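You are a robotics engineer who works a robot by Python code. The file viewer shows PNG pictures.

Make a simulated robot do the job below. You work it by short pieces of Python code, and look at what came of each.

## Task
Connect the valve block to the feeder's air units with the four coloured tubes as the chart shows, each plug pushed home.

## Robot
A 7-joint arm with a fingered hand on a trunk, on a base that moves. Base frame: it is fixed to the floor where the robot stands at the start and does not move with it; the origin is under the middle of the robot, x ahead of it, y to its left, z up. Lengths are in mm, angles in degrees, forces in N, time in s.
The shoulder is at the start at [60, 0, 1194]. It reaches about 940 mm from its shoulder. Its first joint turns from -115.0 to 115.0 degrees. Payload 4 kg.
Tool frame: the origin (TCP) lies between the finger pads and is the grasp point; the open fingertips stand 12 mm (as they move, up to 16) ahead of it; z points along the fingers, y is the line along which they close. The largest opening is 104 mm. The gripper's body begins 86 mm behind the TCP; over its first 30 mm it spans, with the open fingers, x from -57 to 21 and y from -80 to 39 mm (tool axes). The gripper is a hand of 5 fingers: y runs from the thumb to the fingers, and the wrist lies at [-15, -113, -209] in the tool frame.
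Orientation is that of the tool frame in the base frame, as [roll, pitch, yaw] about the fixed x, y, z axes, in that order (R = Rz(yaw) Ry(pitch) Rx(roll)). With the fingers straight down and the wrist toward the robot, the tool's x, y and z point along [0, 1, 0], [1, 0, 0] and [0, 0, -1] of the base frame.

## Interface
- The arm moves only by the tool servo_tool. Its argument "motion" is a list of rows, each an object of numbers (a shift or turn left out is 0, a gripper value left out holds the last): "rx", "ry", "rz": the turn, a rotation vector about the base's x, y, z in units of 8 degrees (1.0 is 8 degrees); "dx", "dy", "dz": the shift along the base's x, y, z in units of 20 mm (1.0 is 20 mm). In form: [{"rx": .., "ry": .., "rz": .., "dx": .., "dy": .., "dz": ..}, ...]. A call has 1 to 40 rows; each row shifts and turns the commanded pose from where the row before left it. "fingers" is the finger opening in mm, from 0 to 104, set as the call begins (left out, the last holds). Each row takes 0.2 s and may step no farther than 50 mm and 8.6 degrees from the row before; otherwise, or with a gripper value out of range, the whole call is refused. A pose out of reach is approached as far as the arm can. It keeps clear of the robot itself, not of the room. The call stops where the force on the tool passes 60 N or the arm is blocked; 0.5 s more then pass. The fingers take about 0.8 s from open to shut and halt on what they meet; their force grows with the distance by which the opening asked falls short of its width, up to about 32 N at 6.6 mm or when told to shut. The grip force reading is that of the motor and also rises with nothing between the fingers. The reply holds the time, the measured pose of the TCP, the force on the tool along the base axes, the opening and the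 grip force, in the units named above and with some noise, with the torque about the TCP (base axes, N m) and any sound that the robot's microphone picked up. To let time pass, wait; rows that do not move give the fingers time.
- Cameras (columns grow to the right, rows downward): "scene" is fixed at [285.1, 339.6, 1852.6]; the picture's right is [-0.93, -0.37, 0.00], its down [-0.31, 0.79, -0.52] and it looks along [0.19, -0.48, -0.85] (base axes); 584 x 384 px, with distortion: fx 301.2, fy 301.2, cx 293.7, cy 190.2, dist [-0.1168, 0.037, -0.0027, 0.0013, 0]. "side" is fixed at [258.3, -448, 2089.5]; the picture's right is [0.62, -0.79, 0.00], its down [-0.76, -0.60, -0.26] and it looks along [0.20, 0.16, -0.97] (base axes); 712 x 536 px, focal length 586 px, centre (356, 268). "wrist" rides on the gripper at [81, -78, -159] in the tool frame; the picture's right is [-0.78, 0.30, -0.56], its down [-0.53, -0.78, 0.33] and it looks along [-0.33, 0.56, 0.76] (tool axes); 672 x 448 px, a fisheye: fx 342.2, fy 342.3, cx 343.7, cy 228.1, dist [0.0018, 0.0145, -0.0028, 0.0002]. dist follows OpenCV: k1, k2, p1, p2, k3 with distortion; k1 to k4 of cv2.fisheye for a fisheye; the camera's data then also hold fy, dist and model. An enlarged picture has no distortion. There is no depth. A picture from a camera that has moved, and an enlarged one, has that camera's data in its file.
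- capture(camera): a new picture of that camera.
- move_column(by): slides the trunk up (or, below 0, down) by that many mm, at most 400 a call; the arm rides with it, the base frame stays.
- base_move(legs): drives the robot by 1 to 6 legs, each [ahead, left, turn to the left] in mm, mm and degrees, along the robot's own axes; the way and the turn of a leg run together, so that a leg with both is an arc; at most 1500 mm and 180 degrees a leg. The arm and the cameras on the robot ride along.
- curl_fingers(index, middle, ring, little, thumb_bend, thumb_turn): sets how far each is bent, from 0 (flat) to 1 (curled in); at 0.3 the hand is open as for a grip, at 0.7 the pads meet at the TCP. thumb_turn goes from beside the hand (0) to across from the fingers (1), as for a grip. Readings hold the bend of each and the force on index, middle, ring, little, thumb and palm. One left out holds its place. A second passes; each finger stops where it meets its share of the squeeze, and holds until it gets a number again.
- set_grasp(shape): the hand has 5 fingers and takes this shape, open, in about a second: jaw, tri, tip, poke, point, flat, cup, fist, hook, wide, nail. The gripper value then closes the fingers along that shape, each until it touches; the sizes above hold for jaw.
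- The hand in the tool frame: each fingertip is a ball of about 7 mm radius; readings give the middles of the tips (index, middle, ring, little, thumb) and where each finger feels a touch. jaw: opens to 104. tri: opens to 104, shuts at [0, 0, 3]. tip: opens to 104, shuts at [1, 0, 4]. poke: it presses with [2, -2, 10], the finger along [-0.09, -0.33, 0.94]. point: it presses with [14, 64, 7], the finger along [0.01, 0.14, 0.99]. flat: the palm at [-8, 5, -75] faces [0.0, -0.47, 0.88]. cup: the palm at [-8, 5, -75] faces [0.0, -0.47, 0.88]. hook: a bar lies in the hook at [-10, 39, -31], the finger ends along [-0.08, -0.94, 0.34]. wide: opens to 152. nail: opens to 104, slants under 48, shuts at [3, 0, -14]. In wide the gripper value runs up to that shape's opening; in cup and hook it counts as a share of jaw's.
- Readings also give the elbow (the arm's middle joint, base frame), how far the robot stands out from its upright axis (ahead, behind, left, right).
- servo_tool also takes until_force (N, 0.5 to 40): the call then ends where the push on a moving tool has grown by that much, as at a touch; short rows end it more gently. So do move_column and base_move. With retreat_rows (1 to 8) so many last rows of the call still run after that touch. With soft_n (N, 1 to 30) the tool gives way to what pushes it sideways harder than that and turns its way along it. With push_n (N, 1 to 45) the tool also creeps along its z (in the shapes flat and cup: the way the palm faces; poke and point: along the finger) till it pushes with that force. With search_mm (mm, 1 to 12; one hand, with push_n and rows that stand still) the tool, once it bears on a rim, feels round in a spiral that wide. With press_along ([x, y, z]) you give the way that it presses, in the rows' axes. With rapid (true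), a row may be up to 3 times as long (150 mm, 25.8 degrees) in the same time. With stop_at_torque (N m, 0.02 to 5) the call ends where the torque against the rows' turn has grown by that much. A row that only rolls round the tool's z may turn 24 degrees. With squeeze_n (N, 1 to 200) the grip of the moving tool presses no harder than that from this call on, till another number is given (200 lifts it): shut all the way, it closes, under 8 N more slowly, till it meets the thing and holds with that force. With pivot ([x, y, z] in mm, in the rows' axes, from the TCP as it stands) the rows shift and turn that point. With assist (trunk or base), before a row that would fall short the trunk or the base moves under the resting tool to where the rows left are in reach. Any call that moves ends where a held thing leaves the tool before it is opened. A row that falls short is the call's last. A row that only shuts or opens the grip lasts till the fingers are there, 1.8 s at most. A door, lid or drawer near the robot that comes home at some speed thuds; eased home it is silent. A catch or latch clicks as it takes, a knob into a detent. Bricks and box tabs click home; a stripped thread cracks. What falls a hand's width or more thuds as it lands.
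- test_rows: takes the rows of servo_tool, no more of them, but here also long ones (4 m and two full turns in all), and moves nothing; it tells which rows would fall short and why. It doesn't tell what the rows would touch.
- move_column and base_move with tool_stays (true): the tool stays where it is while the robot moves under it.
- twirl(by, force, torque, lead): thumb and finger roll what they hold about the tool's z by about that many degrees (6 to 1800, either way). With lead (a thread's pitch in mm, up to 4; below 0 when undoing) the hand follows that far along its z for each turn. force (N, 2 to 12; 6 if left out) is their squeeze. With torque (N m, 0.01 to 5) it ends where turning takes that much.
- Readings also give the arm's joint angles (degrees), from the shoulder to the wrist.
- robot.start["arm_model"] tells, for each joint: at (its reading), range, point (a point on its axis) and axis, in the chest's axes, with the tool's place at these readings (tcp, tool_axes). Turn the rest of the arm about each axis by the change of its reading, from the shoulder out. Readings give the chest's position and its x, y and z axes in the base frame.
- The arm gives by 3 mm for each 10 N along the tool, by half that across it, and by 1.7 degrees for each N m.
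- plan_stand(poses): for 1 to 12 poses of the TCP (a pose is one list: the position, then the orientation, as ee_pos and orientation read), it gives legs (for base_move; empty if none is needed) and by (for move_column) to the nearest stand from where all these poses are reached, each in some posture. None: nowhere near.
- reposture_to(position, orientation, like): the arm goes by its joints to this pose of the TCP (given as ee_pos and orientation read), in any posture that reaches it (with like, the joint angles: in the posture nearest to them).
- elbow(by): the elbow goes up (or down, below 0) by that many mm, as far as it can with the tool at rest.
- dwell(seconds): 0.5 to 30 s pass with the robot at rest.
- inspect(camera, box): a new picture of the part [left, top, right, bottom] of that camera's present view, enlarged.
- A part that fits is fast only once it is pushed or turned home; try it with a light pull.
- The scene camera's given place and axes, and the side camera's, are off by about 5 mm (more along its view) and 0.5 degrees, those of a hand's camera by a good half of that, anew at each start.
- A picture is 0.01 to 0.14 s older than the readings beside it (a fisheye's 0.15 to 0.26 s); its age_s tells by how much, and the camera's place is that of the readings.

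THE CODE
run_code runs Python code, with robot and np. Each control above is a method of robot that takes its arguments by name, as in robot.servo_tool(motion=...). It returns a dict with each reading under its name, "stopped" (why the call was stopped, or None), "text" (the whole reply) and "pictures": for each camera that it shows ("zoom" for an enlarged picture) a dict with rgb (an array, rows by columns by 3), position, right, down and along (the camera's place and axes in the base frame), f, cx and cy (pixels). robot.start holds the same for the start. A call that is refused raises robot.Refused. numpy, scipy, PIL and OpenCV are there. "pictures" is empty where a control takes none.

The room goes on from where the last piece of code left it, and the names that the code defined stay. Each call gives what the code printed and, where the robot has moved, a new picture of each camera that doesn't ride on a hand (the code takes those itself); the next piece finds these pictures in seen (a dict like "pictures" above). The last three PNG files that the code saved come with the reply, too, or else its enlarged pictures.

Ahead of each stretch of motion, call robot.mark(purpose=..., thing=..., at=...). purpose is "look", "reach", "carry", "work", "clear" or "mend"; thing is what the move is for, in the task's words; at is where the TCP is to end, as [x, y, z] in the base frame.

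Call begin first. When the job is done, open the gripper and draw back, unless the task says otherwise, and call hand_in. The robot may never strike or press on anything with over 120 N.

Request:
begin()

```text
The code runs in /workdir/runs/start0.
time_s: 0.0
ee_pos: [213.6, -385.4, 1130.1]
orientation: [-179.9, 0.0, 90.0]
wrist_force: [0.3, 0.4, -0.5]
moment: [0.0, 0.03, 0.01]
opening: 103.6
grip_force: 0.1
shape: jaw
bend: [0.3, 0.3, 0.3, 0.3, 0.3, 0.97]
finger forces: [0.0, 0.0, 0.1, 0.0, 0.1, 0.0]
fingertips: [[6.2, 57.3, 3.1], [-10.7, 59.2, 4.5], [-28.3, 59.4, 0.3], [-42.8, 56.9, -19.0], [0.2, -58.9, 1.9]]
joint angles: [39.2, 27.9, -57.5, 104.5, -117.2, -77.2, 60.5]
elbow: [186.3, -101.0, 1501.4]
trunk travel left (down, up): [-774.0, 216.0]
robot x, y, heading: [-0.5, -3.6, -0.0]
stands out: [290.0, 276.0, 276.0, 454.0]
chest position: [1.0, -1.0, 1194.9]
chest axes: [[1.0, 0.0, -0.0005], [0.0, 1.0, 0.0006], [0.0005, -0.0006, 1.0]]
at 0 s; pictures: scene, side
```

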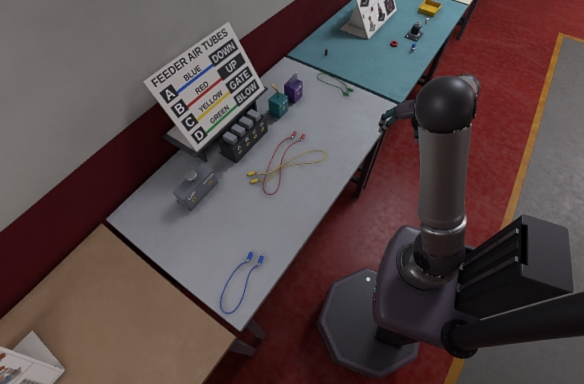

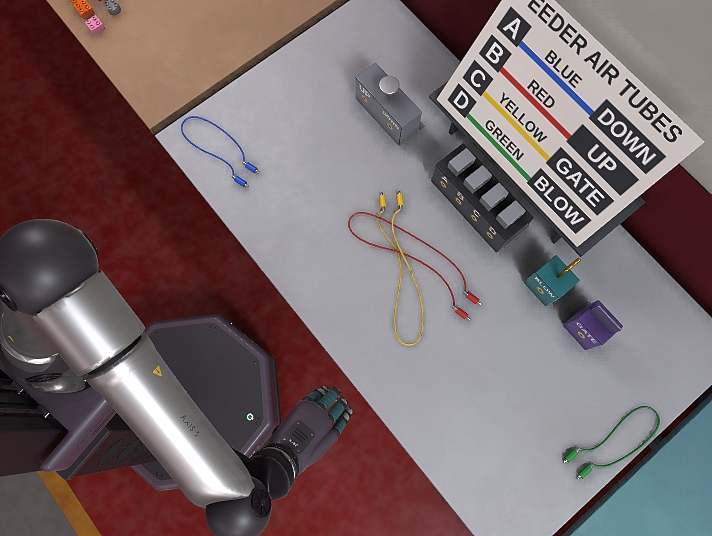

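```python
import numpy as np, cv2
from PIL import Image
print(robot.start.keys())
for k,v in robot.start.items():
    if k!='pictures' and k!='text': print(k, v)
for c,p in robot.start['pictures'].items():
    print(c,{k:v for k,v in p.items() if k!='rgb'})
r=robot.inspect(camera='side', box=[340,40,460,160]); Image.fromarray(r['pictures']['zoom']['rgb']).save('a.png'); print({k:v for k,v in r['pictures']['zoom'].items() if k!='rgb'}, r['pictures']['zoom']['rgb'].shape)
r=robot.inspect(camera='side', box=[420,135,540,255]); Image.fromarray(r['pictures']['zoom']['rgb']).save('b.png')
r=robot.inspect(camera='side', box=[515,240,635,360]); Image.fromarray(r['pictures']['zoom']['rgb']).save('c.png')
```

```text
dict_keys(['stopped', 'text', 'time_s', 'ee_pos', 'orientation', 'wrist_force', 'moment', 'opening', 'grip_force', 'shape', 'bend', 'finger forces', 'fingertips', 'joint angles', 'elbow', 'trunk travel left (down, up)', 'robot x, y, heading', 'stands out', 'chest position', 'chest axes', 'pictures', 'arm_model'])
stopped None
time_s 0.0
ee_pos [213.6, -385.4, 1130.1]
orientation [-179.9, 0.0, 90.0]
wrist_force [0.3, 0.4, -0.5]
moment [0.0, 0.03, 0.01]
opening 103.6
grip_force 0.1
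shape jaw
bend [0.3, 0.3, 0.3, 0.3, 0.3, 0.97]
finger forces [0.0, 0.0, 0.1, 0.0, 0.1, 0.0]
fingertips [[6.2, 57.3, 3.1], [-10.7, 59.2, 4.5], [-28.3, 59.4, 0.3], [-42.8, 56.9, -19.0], [0.2, -58.9, 1.9]]
joint angles [39.2, 27.9, -57.5, 104.5, -117.2, -77.2, 60.5]
elbow [186.3, -101.0, 1501.4]
trunk travel left (down, up) [-774.0, 216.0]
robot x, y, heading [-0.5, -3.6, -0.0]
stands out [290.0, 276.0, 276.0, 454.0]
chest position [1.0, -1.0, 1194.9]
chest axes [[1.0, 0.0, -0.0005], [0.0, 1.0, 0.0006], [0.0005, -0.0006, 1.0]]
arm_model {'at': [39.18, 27.92, -57.48, 104.53, -117.21, -77.24, 60.51], 'range': [[-112.0, 112.0], [-18.0, 155.0], [-147.0, 147.0], [2.0, 152.0], [-164.0, 164.0], [-115.0, 115.0], [-172.0, 172.0]], 'point': [[59.4, 0.6, -99.9], [59.4, 0.7, 0.1], [97.4, -30.4, 93.0], [186.2, -102.7, 309.5], [158.2, -197.8, 257.4], [98.7, -400.0, 146.8], [140.8, -400.0, 90.9]], 'axis': [[0.0005, -0.0006, -1.0], [0.6318, 0.7751, -0.0001], [0.3625, -0.2954, 0.8839], [0.9173, -0.0543, -0.3944], [-0.2502, -0.8493, -0.4649], [-0.6949, 0.4919, -0.5246], [0.6023, -0.0005, -0.7983]], 'slides': [False, False, False, False, False, False, False], 'tcp': [212.3, -385.1, -62.4], 'tool_axes': [[-0.0001, 1.0, -0.0007], [1.0, 0.0001, 0.0006], [0.0006, -0.0007, -1.0]]}
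scene {'position': array([ 285.1,  339.6, 1852.6]), 'right': array([-0.9295, -0.3688,  0.    ]), 'down': array([-0.3148,  0.7934, -0.5209]), 'along': array([ 0.1921, -0.4842, -0.8536]), 'f': 301.2, 'cx': 293.7, 'cy': 190.2, 'fy': 301.2, 'dist': array([-0.1168,  0.037 , -0.0027,  0.0013,  0.    ]), 'model': 'radial', 'age_s': 0.033}
wrist {'position': array([ 135.3, -306.3, 1289.5]), 'right': array([ 0.2956, -0.7756,  0.5577]), 'down': array([-0.7767, -0.535 , -0.3324]), 'along': array([ 0.5562, -0.3349, -0.7605]), 'f': 342.2, 'cx': 343.7, 'cy': 228.1, 'fy': 342.3, 'dist': array([ 0.0018,  0.0145, -0.0028,  0.0002]), 'model': 'fisheye', 'age_s': 0.19}
side {'position': array([ 258.3, -448. , 2089.5]), 'right': array([ 0.6183, -0.7859,  0.    ]), 'down': array([-0.7588, -0.597 , -0.2604]), 'along': array([ 0.2046,  0.161 , -0.9655]), 'f': 586.2, 'cx': 356.0, 'cy': 268.0, 'age_s': 0.016}
{'position': array([ 258.3, -448. , 2089.5]), 'right': array([ 0.6183, -0.7859,  0.    ]), 'down': array([-0.7588, -0.597 , -0.2604]), 'along': array([ 0.2046,  0.161 , -0.9655]), 'f': 2618.3, 'cx': 159.5, 'cy': 1018.4, 'age_s': 0.016} (536, 712, 3)
at 0 s; pictures: a.png, b.png, c.png
```

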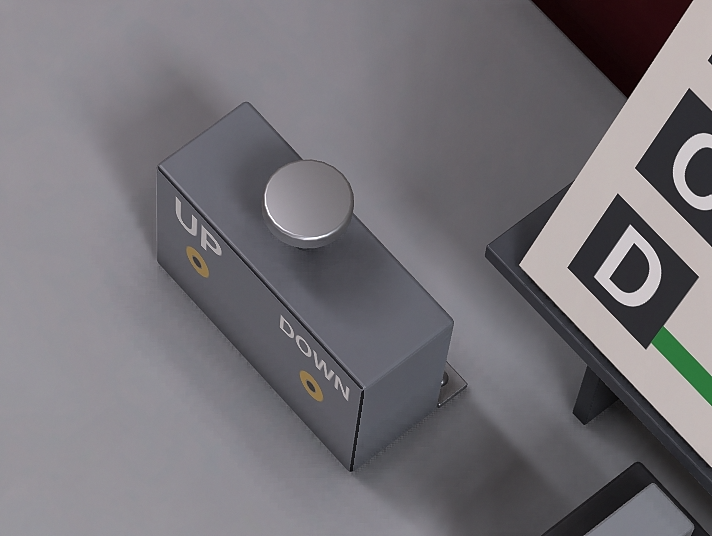

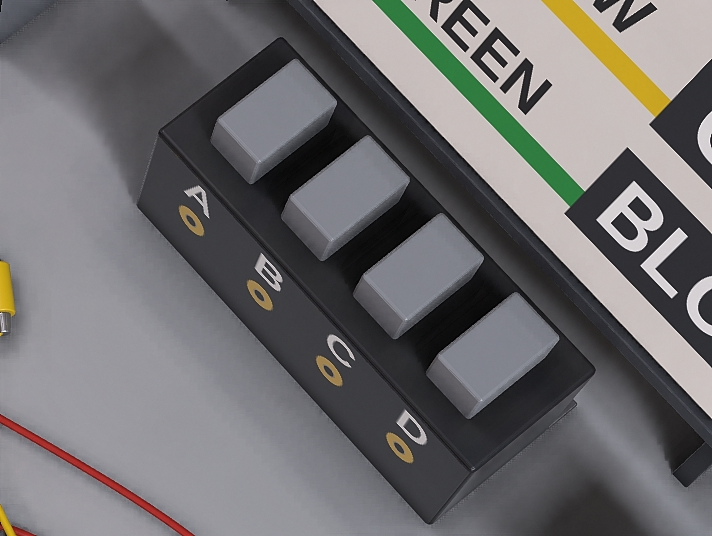

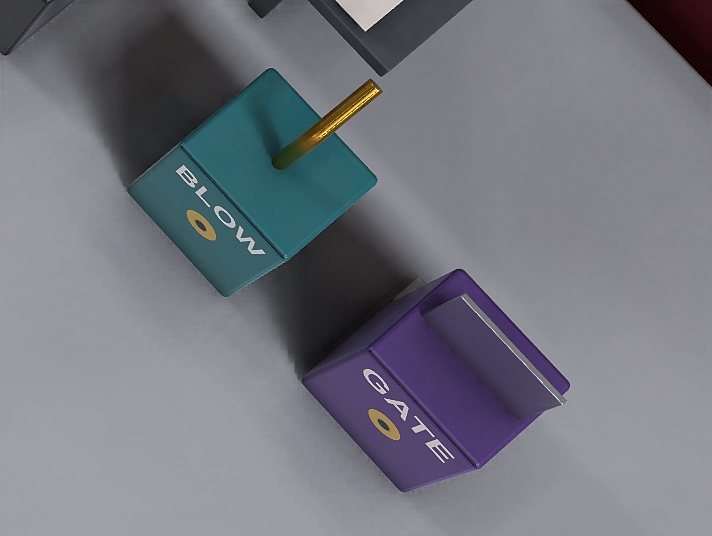

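```python
Z={}
def zoom(cam,box,name):
    r=robot.inspect(camera=cam, box=box); p=r['pictures']['zoom']; Z[name]=p
    Image.fromarray(p['rgb']).save(name+'.png'); return p
zoom('side',[170,105,290,195],'s_blue')
zoom('side',[335,180,495,355],'s_mid')
zoom('side',[550,395,670,485],'s_green')
```

```text
at 0 s; pictures: s_blue.png, s_mid.png, s_green.png
```

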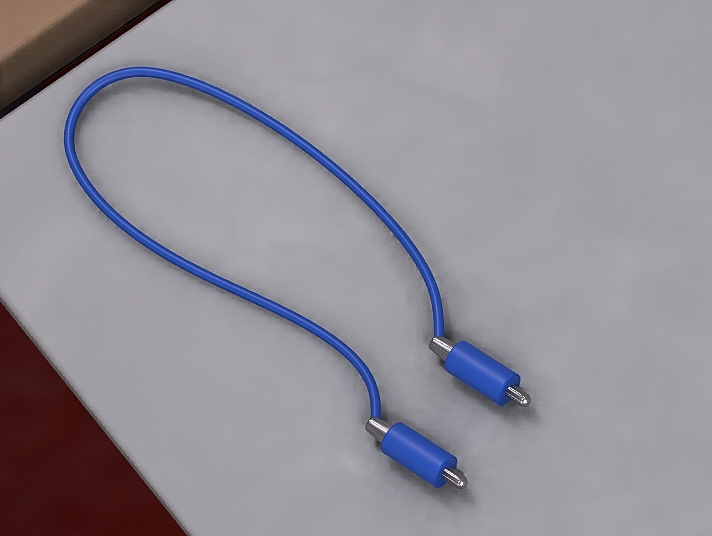

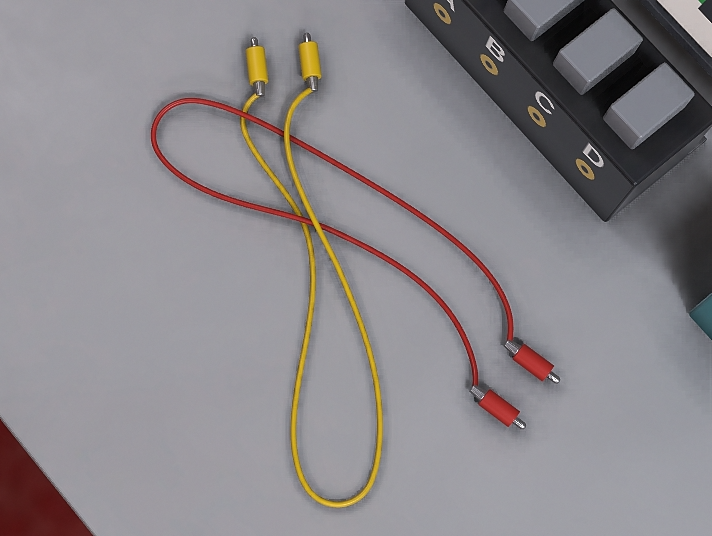

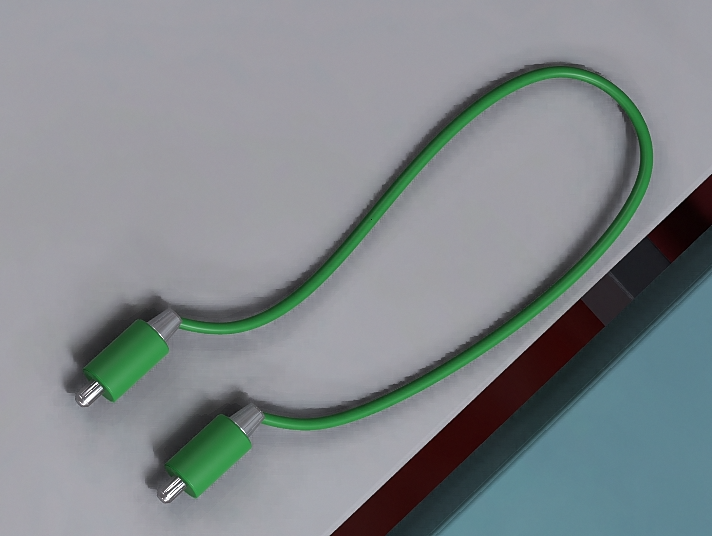

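```python
zoom('scene',[160,150,260,216],'c_updown')
zoom('scene',[210,100,310,166],'c_block')
zoom('scene',[255,62,365,134],'c_units')
```

```text
at 0 s; pictures: c_updown.png, c_block.png, c_units.png
```

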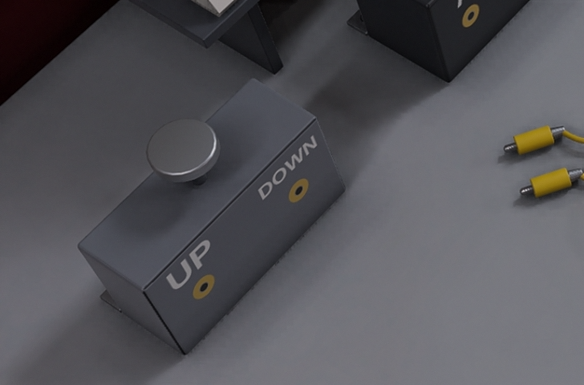

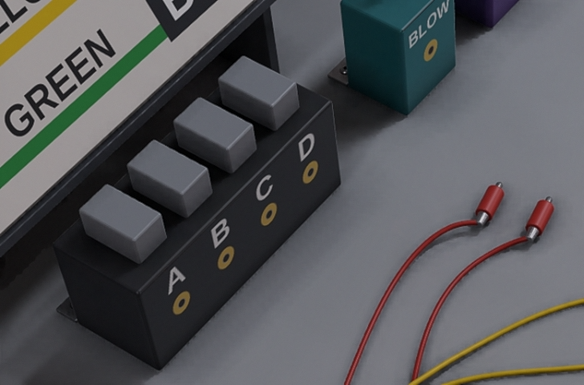

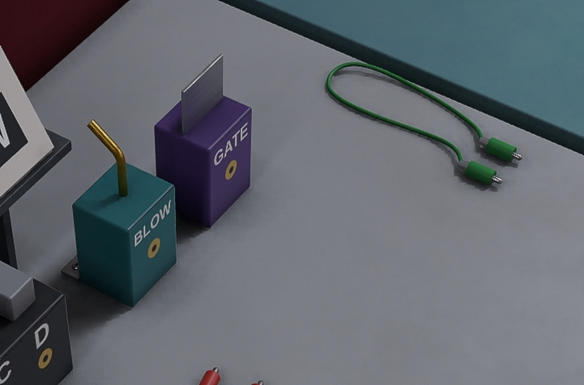

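```python
def ray(p,u,v):
    if p.get('model')=='fisheye':
        K=np.array([[p['f'],0,p['cx']],[0,p['fy'],p['cy']],[0,0,1.]])
        x,y=cv2.fisheye.undistortPoints(np.array([[[u,v]]],float),K,np.array(p['dist'],float))[0,0]
    elif p.get('model')=='radial':
        K=np.array([[p['f'],0,p['cx']],[0,p['fy'],p['cy']],[0,0,1.]])
        x,y=cv2.undistortPoints(np.array([[[u,v]]],float),K,np.array(p['dist'],float))[0,0]
    else:
        x=(u-p['cx'])/p['f']; y=(v-p['cy'])/p.get('fy',p['f'])
    d=x*np.array(p['right'])+y*np.array(p['down'])+np.array(p['along'])
    return np.array(p['position'],float), d/np.linalg.norm(d)
def tri(rs):
    A=np.zeros((3,3));b=np.zeros(3)
    for o,d in rs:
        M=np.eye(3)-np.outer(d,d);A+=M;b+=M@o
    X=np.linalg.solve(A,b)
    return X,[float(np.linalg.norm(np.cross(X-o,d))) for o,d in rs]
def onz(p,u,v,z):
    o,d=ray(p,u,v); return o+d*(z-o[2])/d[2]
def proj(p,X):
    d=np.array(X,float)-np.array(p['position']); c=np.array([d@p['right'],d@p['down'],d@p['along']])
    if p.get('model')=='fisheye':
        K=np.array([[p['f'],0,p['cx']],[0,p['fy'],p['cy']],[0,0,1.]])
        return cv2.fisheye.projectPoints(c.reshape(1,1,3),np.zeros(3),np.zeros(3),K,np.array(p['dist'],float))[0].ravel()
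    if p.get('model')=='radial':
        K=np.array([[p['f'],0,p['cx']],[0,p['fy'],p['cy']],[0,0,1.]])
        return cv2.projectPoints(c.reshape(1,3),np.zeros(3),np.zeros(3),K,np.array(p['dist'],float))[0].ravel()
    return np.array([p['cx']+p['f']*c[0]/c[2],p['cy']+p.get('fy',p['f'])*c[1]/c[2]])
np.set_printoptions(precision=1,suppress=True)
zoom('side',[340,40,460,160],'s_updown');zoom('side',[420,135,540,255],'s_block');zoom('side',[515,240,635,360],'s_units')
pairs={'UP':(('s_updown',197,262),('c_updown',204,287)),'DOWN':(('s_updown',311,386),('c_updown',298,190)),
'A':(('s_block',191,220),('c_block',181,303)),'B':(('s_block',259,295),('c_block',225,258)),'C':(('s_block',329,370),('c_block',268,214)),'D':(('s_block',399,447),('c_block',310,172)),
'BLOW':(('s_units',201,225),('c_units',153,248)),'GATE':(('s_units',384,424),('c_units',231,169)),
'ud_botR':(('s_updown',352,471),('c_updown',345,188)),'ud_botL':(('s_updown',157,262),('c_updown',183,353)),
'ud_topR':(('s_updown',363,390),('c_updown',316,118)),'ud_topL':(('s_updown',160,166),('c_updown',145,291)),
'blk_botL':(('s_block',138,204),('c_block',160,370)),'blk_botR':(('s_block',429,523),('c_block',340,182)),
'blk_topL':(('s_block',160,131),('c_block',139,294)),'blk_topR':(('s_block',473,469),('c_block',331,102)),
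'blow_botL':(('s_units',128,189),('c_units',133,306)),'blow_botR':(('s_units',225,296),('c_units',176,262)),
'blow_topL':(('s_units',180,146),('c_units',129,226)),'blow_topR':(('s_units',286,261),('c_units',175,185)),
'gate_botL':(('s_units',303,380),('c_units',208,227)),'gate_botR':(('s_units',404,491),('c_units',249,184)),
'gate_topL':(('s_units',369,347),('c_units',209,146)),'gate_topR':(('s_units',479,468),('c_units',251,108)),
'g1tip':(('s_green',80,402),('c_units',501,181)),'g2tip':(('s_green',163,498),('c_units',521,158)),
'r1tip':(('s_mid',559,381),('c_block',500,183)),'r2tip':(('s_mid',525,428),('c_block',549,198)),
'y1tip':(('s_mid',254,37),('c_updown',521,192)),'y2tip':(('s_mid',307,33),('c_updown',505,149)),
}
P0={}
for k,v in pairs.items():
    X,e=tri([ray(Z[n],u,w) for n,u,w in v]); P0[k]=X; print(k,X,np.round(e,1))
zoom('side',[222,152,272,196],'s_bplug');zoom('side',[365,182,425,232],'s_yplug');zoom('side',[440,280,492,328],'s_rplug')
```

```text
UP [824.9 -23.2 912. ] [5.1 5.1]
DOWN [ 806.2 -110.   911.3] [4.6 4.6]
A [ 767.9 -284.   909.8] [4.5 4.5]
B [ 757.3 -332.4  909. ] [4.2 4.2]
C [ 746.7 -380.9  909.1] [4.3 4.3]
D [ 735.6 -429.2  908.9] [4.3 4.3]
BLOW [ 702.6 -580.1  907.2] [3.9 3.9]
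GATE [ 676.  -696.2  908.3] [4.1 4.1]
ud_botR [ 800.3 -143.5  869.2] [4.9 4.9]
ud_botL [833.6   8.6 870.5] [3.8 3.8]
ud_topR [ 800.4 -142.9  953.1] [4.6 4.6]
ud_topL [834.3   8.4 953.5] [6. 6.]
blk_botL [ 776.1 -252.1  867.7] [5.1 5.1]
blk_botR [ 729.6 -462.2  867.3] [4.4 4.4]
blk_topL [ 776.1 -252.1  953. ] [5. 5.]
blk_topR [ 730.3 -462.5  951. ] [4.6 4.6]
blow_botL [ 710.  -547.2  867. ] [4.9 4.9]
blow_botR [ 696.2 -612.9  864.6] [4.6 4.6]
blow_topL [ 708.3 -547.   957.8] [3.6 3.6]
blow_topR [ 695.5 -613.9  950.7] [4.2 4.2]
gate_botL [ 685.3 -664.   865.2] [4.2 4.2]
gate_botR [ 670.2 -729.3  866.4] [4. 4.]
gate_topL [ 683.5 -662.5  957.1] [3.8 3.8]
gate_topR [ 670.7 -730.4  949.7] [3.9 3.9]
g1tip [ 453.5 -813.2  870.8] [3.5 3.5]
g2tip [ 445.2 -851.6  869.6] [3.6 3.6]
r1tip [ 613.6 -502.8  871.3] [4. 4.]
r2tip [ 573.2 -503.3  870. ] [3.3 3.3]
y1tip [ 683.8 -182.7  873.9] [4.7 4.7]
y2tip [ 710.2 -211.   873.4] [4.8 4.8]
at 0 s; pictures: s_bplug.png, s_yplug.png, s_rplug.png
```

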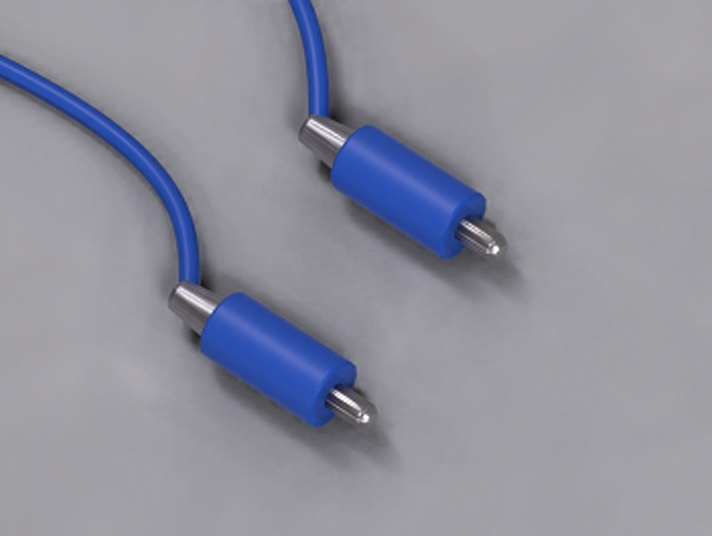

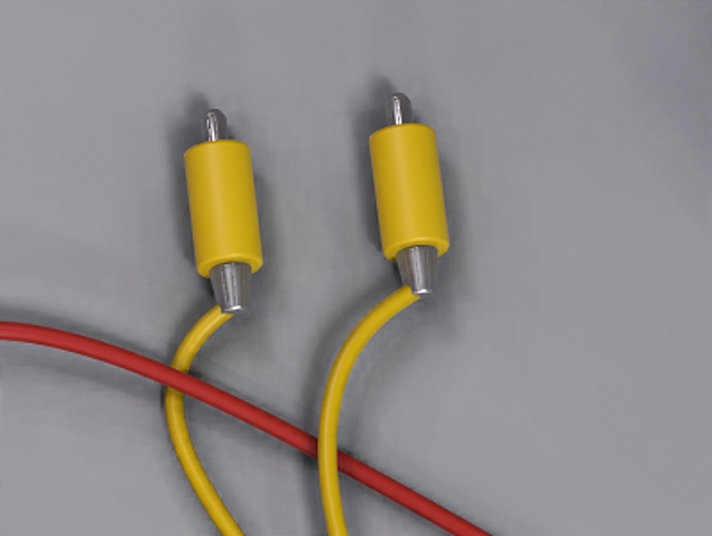

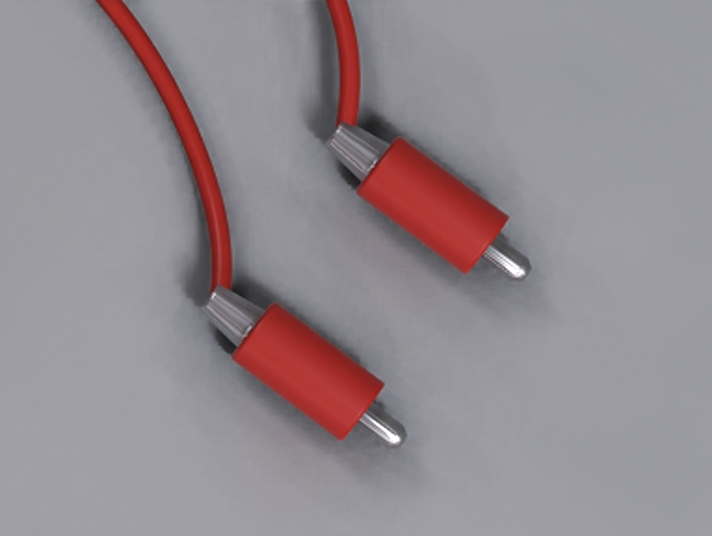

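```python
r=robot.capture(camera='wrist'); W0=r['pictures']['wrist']; Image.fromarray(W0['rgb']).resize((1344,896),Image.LANCZOS).save('w.png')
print({k:v for k,v in W0.items() if k!='rgb'})
zt=872
def L(n,pts): return [onz(Z[n],u,v,zt) for u,v in pts]
for n,pts in [('s_rplug',[(332,134),(378,164),(489,246),(530,276),(400,137),(358,192)]),('s_rplug',[(212,297),(252,331),(364,412),(405,443),(273,303),(233,358)]),
              ('s_yplug',[(233,311),(230,265),(217,144),(213,109),(185,152),(250,146)]),('s_yplug',[(423,294),(416,246),(403,127),(399,93),(370,135),(436,128)])]:
    p=L(n,pts); print(n,np.array(p)); print([round(float(np.linalg.norm(p[i+1]-p[i])),1) for i in (0,1,2,4)])
zoom('side',[275,375,365,465],'s_hand'); zoom('scene',[365,85,425,145],'c_hand')
```

```text
{'position': array([ 135.3, -306.3, 1289.5]), 'right': array([ 0.3, -0.8,  0.6]), 'down': array([-0.8, -0.5, -0.3]), 'along': array([ 0.6, -0.3, -0.8]), 'f': 342.2, 'cx': 343.7, 'cy': 228.1, 'fy': 342.3, 'dist': array([ 0.,  0., -0.,  0.]), 'model': 'fisheye', 'age_s': 0.19}
s_rplug [[ 616.6 -458.   872. ]
 [ 617.3 -468.3  872. ]
 [ 617.3 -494.1  872. ]
 [ 617.3 -503.5  872. ]
 [ 624.1 -468.5  872. ]
 [ 610.5 -468.5  872. ]]
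[10.3, 25.8, 9.4, 13.7]
s_rplug [[ 576.8 -458.5  872. ]
 [ 576.2 -468.3  872. ]
 [ 576.6 -493.9  872. ]
 [ 576.5 -503.4  872. ]
 [ 583.  -468.3  872. ]
 [ 569.7 -468.5  872. ]]
[9.8, 25.6, 9.5, 13.3]
s_yplug [[ 656.4 -212.1  872. ]
 [ 664.  -205.5  872. ]
 [ 683.6 -187.1  872. ]
 [ 689.3 -181.7  872. ]
 [ 678.1 -183.   872. ]
 [ 687.5 -192.7  872. ]]
[10.1, 26.9, 7.8, 13.6]
s_yplug [[ 683.6 -240.7  872. ]
 [ 691.1 -233.2  872. ]
 [ 710.5 -215.2  872. ]
 [ 716.  -209.9  872. ]
 [ 704.8 -210.8  872. ]
 [ 714.5 -220.7  872. ]]
[10.6, 26.5, 7.6, 13.8]
at 0 s; pictures: w.png, s_hand.png, c_hand.png
```

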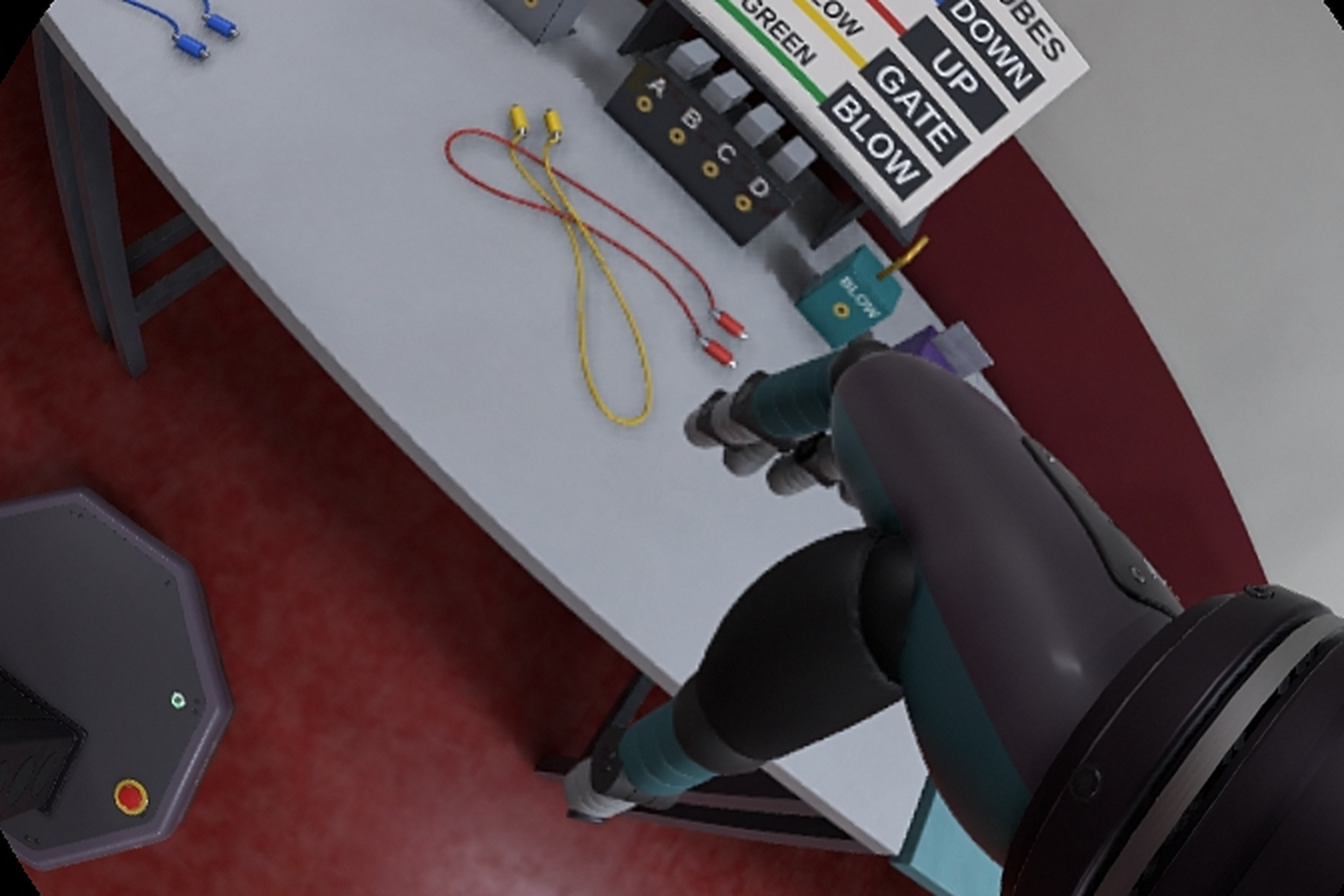

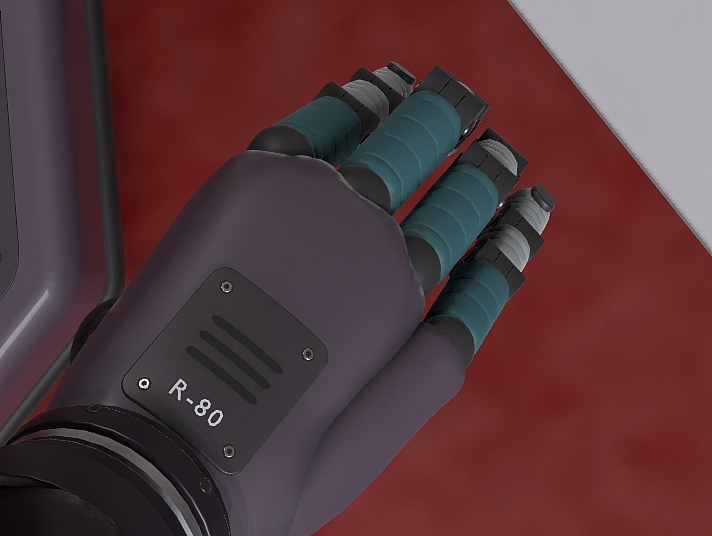

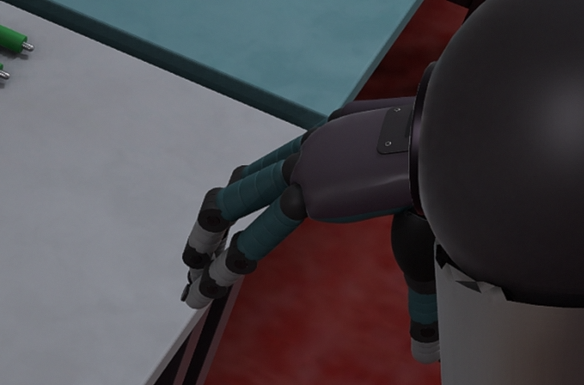

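```python
zoom('scene',[135,10,285,170],'c_chart'); zoom('side',[420,0,712,260],'s_chart'); zoom('scene',[200,235,300,325],'c_blue')
```

```text
at 0 s; pictures: c_chart.png, s_chart.png, c_blue.png
```

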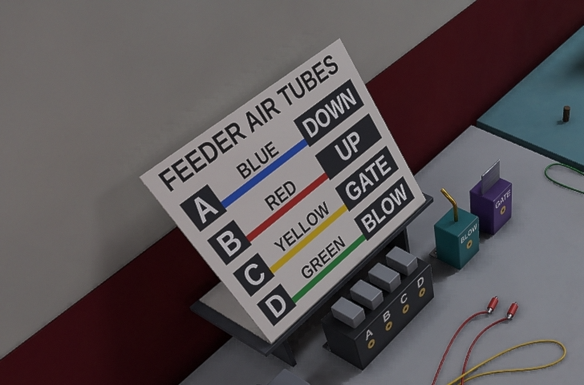

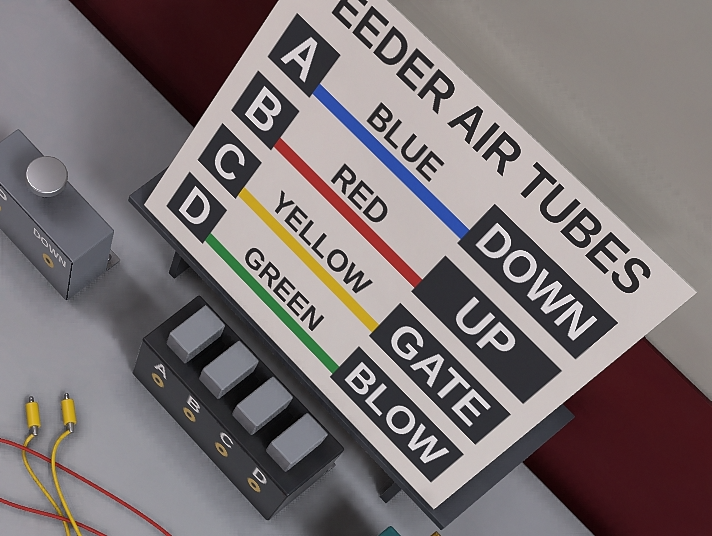

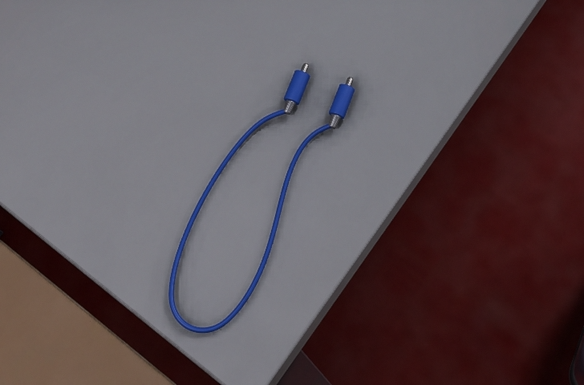

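```python
zoom('scene',[250,150,584,384],'c_base'); zoom('side',[0,200,400,536],'s_base'); zoom('side',[545,430,615,485],'s_gplug')
```

```text
at 0 s; pictures: c_base.png, s_base.png, s_gplug.png
```

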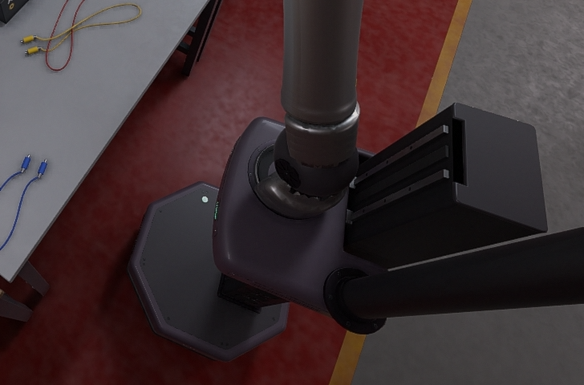

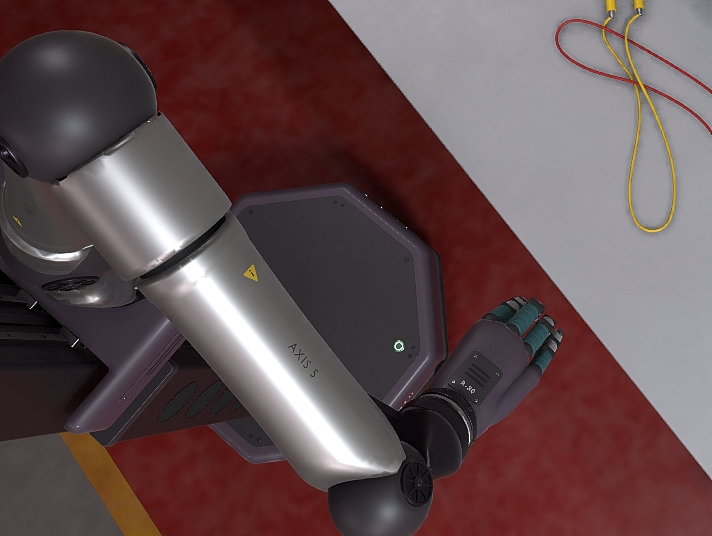

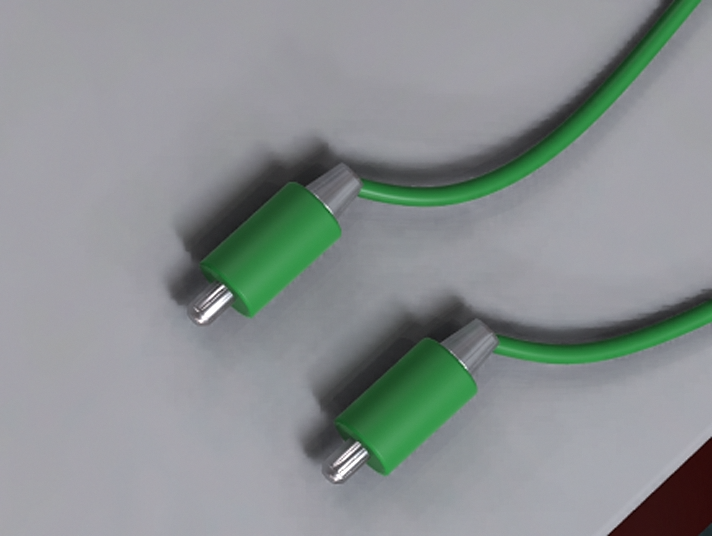

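```python
pairs.update({'chart_BL':(('s_chart',144,207),('c_chart',271,343)),'chart_BR':(('s_chart',433,507),('c_chart',426,199)),'chart_TR':(('s_chart',696,293),('c_chart',339,39)),
'shelf_L':(('s_chart',129,199),('c_chart',267,351)),'shelf_R':(('s_chart',441,526),('c_chart',433,197)),
'b1tip':(('s_bplug',506,251),('c_blue',307,64)),'b2tip':(('s_bplug',375,417),('c_blue',351,77)),
'b1rear':(('s_bplug',306,128),('c_blue',289,112)),'b2rear':(('s_bplug',175,294),('c_blue',334,126)),
'nozzle':(('s_units',377,86),('c_units',91,123)),'gateplateL':(('s_units',465,294),('c_units',182,91)),'gateplateR':(('s_units',566,401),('c_units',222,55)),
'knob':(('s_updown',309,198),('c_updown',182,146))})
for k,v in pairs.items():
    X,e=tri([ray(Z[n],u,w) for n,u,w in v]); P0[k]=X
pp=np.array([P0[k] for k in ['UP','DOWN','A','B','C','D','BLOW','GATE']])
d=np.linalg.svd(pp[:,:2]-pp[:,:2].mean(0))[2][0]; d*=np.sign(d[1])
Lv=np.array([d[0],d[1],0]); Nv=np.array([d[1],-d[0],0]); print(Nv*100,np.degrees(np.arctan2(Nv[1],Nv[0])))
def uv(X): return np.array([X@Nv,X@Lv,X[2]])
for k in P0: print(k,P0[k],uv(P0[k]))
S0=robot.start['pictures']['side']
for q in [(155,134),(474,535),(350,0),(711,385),(555,535)]: print(q,onz(S0,*q,866),uv(onz(S0,*q,866)))
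# tube lengths
def plen(n,pts,z=868):
    p=np.array([onz(Z[n],u,v,z) for u,v in pts]); return np.linalg.norm(np.diff(p,axis=0),axis=1).sum(), np.array([uv(x)[:2] for x in p]).round(0).tolist()
print('blue',plen('s_blue',[(438,338),(430,282),(385,215),(320,155),(240,105),(140,72),(90,88),(69,135),(85,187),(140,238),(210,276),(290,315),(350,355),(377,415)]))
print('green',plen('s_green',[(181,324),(240,326),(310,287),(380,205),(450,130),(520,80),(570,73),(625,100),(648,160),(620,230),(540,302),(440,370),(340,420),(262,416)]))
print('red',plen('s_mid',[(509,342),(505,295),(470,250),(400,205),(290,138),(200,101),(165,108),(153,135),(170,170),(230,200),(310,222),(400,265),(455,320),(476,386)]))
print('yellow',plen('s_mid',[(260,94),(243,120),(260,165),(300,210),(313,270),(300,370),(293,440),(310,492),(340,505),(370,485),(381,430),(365,340),(330,255),(295,175),(287,125),(312,89)]))
```

```text
[ 97.6 -21.6   0. ] -12.46461774925504
UP [824.9 -23.2 912. ] [810.5 155.4 912. ]
DOWN [ 806.2 -110.   911.3] [811.   66.6 911.3]
A [ 767.9 -284.   909.8] [ 811.  -111.5  909.8]
B [ 757.3 -332.4  909. ] [ 811.2 -161.1  909. ]
C [ 746.7 -380.9  909.1] [ 811.3 -210.8  909.1]
D [ 735.6 -429.2  908.9] [ 810.9 -260.4  908.9]
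BLOW [ 702.6 -580.1  907.2] [ 811.3 -414.7  907.2]
GATE [ 676.  -696.2  908.3] [ 810.3 -533.9  908.3]
ud_botR [ 800.3 -143.5  869.2] [812.4  32.6 869.2]
ud_botL [833.6   8.6 870.5] [812.1 188.3 870.5]
ud_topR [ 800.4 -142.9  953.1] [812.4  33.2 953.1]
ud_topL [834.3   8.4 953.5] [812.8 188.2 953.5]
blk_botL [ 776.1 -252.1  867.7] [812.3 -78.7 867.7]
blk_botR [ 729.6 -462.2  867.3] [ 812.2 -293.9  867.3]
blk_topL [ 776.1 -252.1  953. ] [812.2 -78.6 953. ]
blk_topR [ 730.3 -462.5  951. ] [ 812.9 -293.9  951. ]
blow_botL [ 710.  -547.2  867. ] [ 811.4 -381.1  867. ]
blow_botR [ 696.2 -612.9  864.6] [ 812.1 -448.2  864.6]
blow_topL [ 708.3 -547.   957.8] [ 809.6 -381.3  957.8]
blow_topR [ 695.5 -613.9  950.7] [ 811.6 -449.3  950.7]
gate_botL [ 685.3 -664.   865.2] [ 812.5 -500.4  865.2]
gate_botR [ 670.2 -729.3  866.4] [ 811.8 -567.4  866.4]
gate_topL [ 683.5 -662.5  957.1] [ 810.4 -499.4  957.1]
gate_topR [ 670.7 -730.4  949.7] [ 812.5 -568.4  949.7]
g1tip [ 453.5 -813.2  870.8] [ 618.4 -696.1  870.8]
g2tip [ 445.2 -851.6  869.6] [ 618.5 -735.5  869.6]
r1tip [ 613.6 -502.8  871.3] [ 707.6 -358.5  871.3]
r2tip [ 573.2 -503.3  870. ] [ 668.4 -367.7  870. ]
y1tip [ 683.8 -182.7  873.9] [707.1 -30.8 873.9]
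y2tip [ 710.2 -211.   873.4] [739.  -52.7 873.4]
chart_BL [ 878.9 -172.7  989.6] [895.4  21.  989.6]
chart_BR [ 787.1 -577.   994. ] [ 893.  -393.5  994. ]
chart_TR [ 936.9 -613.5 1242.8] [1047.2 -396.8 1242.8]
shelf_L [ 875.9 -155.6  990.5] [888.8  37.1 990.5]
shelf_R [ 780.  -593.9  987.2] [ 889.8 -411.6  987.2]
b1tip [551.6  61.5 875.4] [525.3 179.1 875.4]
b2tip [512.   58.5 876.6] [487.3 167.6 876.6]
b1rear [546.5 104.9 879.2] [511.  220.4 879.2]
b2rear [506.9 101.9 879.6] [473.  209.  879.6]
nozzle [ 760.5 -594.  1010.2] [ 870.8 -415.9 1010.2]
gateplateL [ 713.1 -675.   995.6] [ 842.  -505.1  995.6]
gateplateR [ 700.3 -733.1  994.2] [ 842.  -564.6  994.2]
knob [845.  -73.3 992.5] [840.9 110.8 992.5]
(155, 134) [482.5 317.6 866. ] [402.6 414.3 866. ]
(474, 535) [ 239.6 -751.7  866. ] [ 396.2 -682.3  866. ]
(350, 0) [1046.3  190.9  866. ] [980.5 412.2 866. ]
(711, 385) [ 772.5 -970.   866. ] [ 963.6 -780.4  866. ]
(555, 535) [ 336.  -874.3  866. ] [ 516.8 -781.1  866. ]
blue (np.float64(397.58385350380377), [[519.0, 227.0], [531.0, 248.0], [534.0, 282.0], [530.0, 319.0], [518.0, 356.0], [496.0, 392.0], [477.0, 399.0], [459.0, 388.0], [451.0, 365.0], [455.0, 334.0], [467.0, 304.0], [481.0, 271.0], [489.0, 243.0], [482.0, 217.0]])
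green (np.float64(380.93804832154757), [[666.0, -700.0], [681.0, -713.0], [708.0, -719.0], [746.0, -715.0], [782.0, -713.0], [813.0, -717.0], [827.0, -726.0], [835.0, -744.0], [827.0, -763.0], [803.0, -772.0], [765.0, -771.0], [723.0, -765.0], [686.0, -755.0], [666.0, -738.0]])
red (np.float64(653.6933810431875), [[704.0, -315.0], [725.0, -288.0], [728.0, -248.0], [711.0, -192.0], [684.0, -103.0], [651.0, -41.0], [629.0, -29.0], [609.0, -39.0], [601.0, -68.0], [620.0, -112.0], [654.0, -161.0], [682.0, -225.0], [686.0, -279.0], [666.0, -324.0]])
yellow (np.float64(659.0279343975137), [[688.0, -64.0], [666.0, -72.0], [654.0, -105.0], [654.0, -149.0], [632.0, -189.0], [579.0, -238.0], [543.0, -272.0], [529.0, -307.0], [539.0, -326.0], [564.0, -329.0], [595.0, -305.0], [628.0, -250.0], [649.0, -188.0], [668.0, -127.0], [688.0, -95.0], [720.0, -85.0]])
at 0 s; pictures: none, as the robot has not moved
```

```python
robot.mark(purpose='reach',thing='yellow tube plug (the one lying on top of the red tube)',at=[697,-228,880])
r=robot.set_grasp(shape='nail'); print(r['text'])
r=robot.capture(camera='wrist'); W1=r['pictures']['wrist']; Image.fromarray(W1['rgb']).resize((1344,896),Image.LANCZOS).save('w.png')
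zoom('side',[275,375,365,465],'s_hand'); zoom('scene',[365,85,425,145],'c_hand')
```

```text
time_s: 0.9
ee_pos: [213.8, -385.0, 1129.7]
orientation: [-179.8, -0.1, 90.0]
wrist_force: [-0.8, -0.3, 0.1]
moment: [0.02, -0.03, 0.0]
opening: 103.3
grip_force: 0.1
shape: nail
bend: [0.31, 0.9, 0.92, 0.92, 0.3, 0.97]
finger forces: [0.0, 0.0, 0.0, 0.1, 0.0, 0.1]
fingertips: [[-0.1, 57.5, 3.2], [-8.7, -2.9, -42.2], [-25.0, -7.8, -50.2], [-35.9, -9.0, -55.9], [0.2, -58.9, 1.9]]
joint angles: [39.1, 27.9, -57.5, 104.6, -117.2, -77.2, 60.5]
elbow: [189.4, -101.4, 1500.9]
trunk travel left (down, up): [-774.0, 216.0]
robot x, y, heading: [-0.5, -3.6, -0.0]
stands out: [281.0, 276.0, 276.0, 454.0]
chest position: [1.0, -1.0, 1194.9]
chest axes: [[1.0, 0.0, -0.0005], [0.0, 1.0, 0.0006], [0.0005, -0.0006, 1.0]]
at 1 s; pictures: scene, side, w.png, s_hand.png, c_hand.png
```

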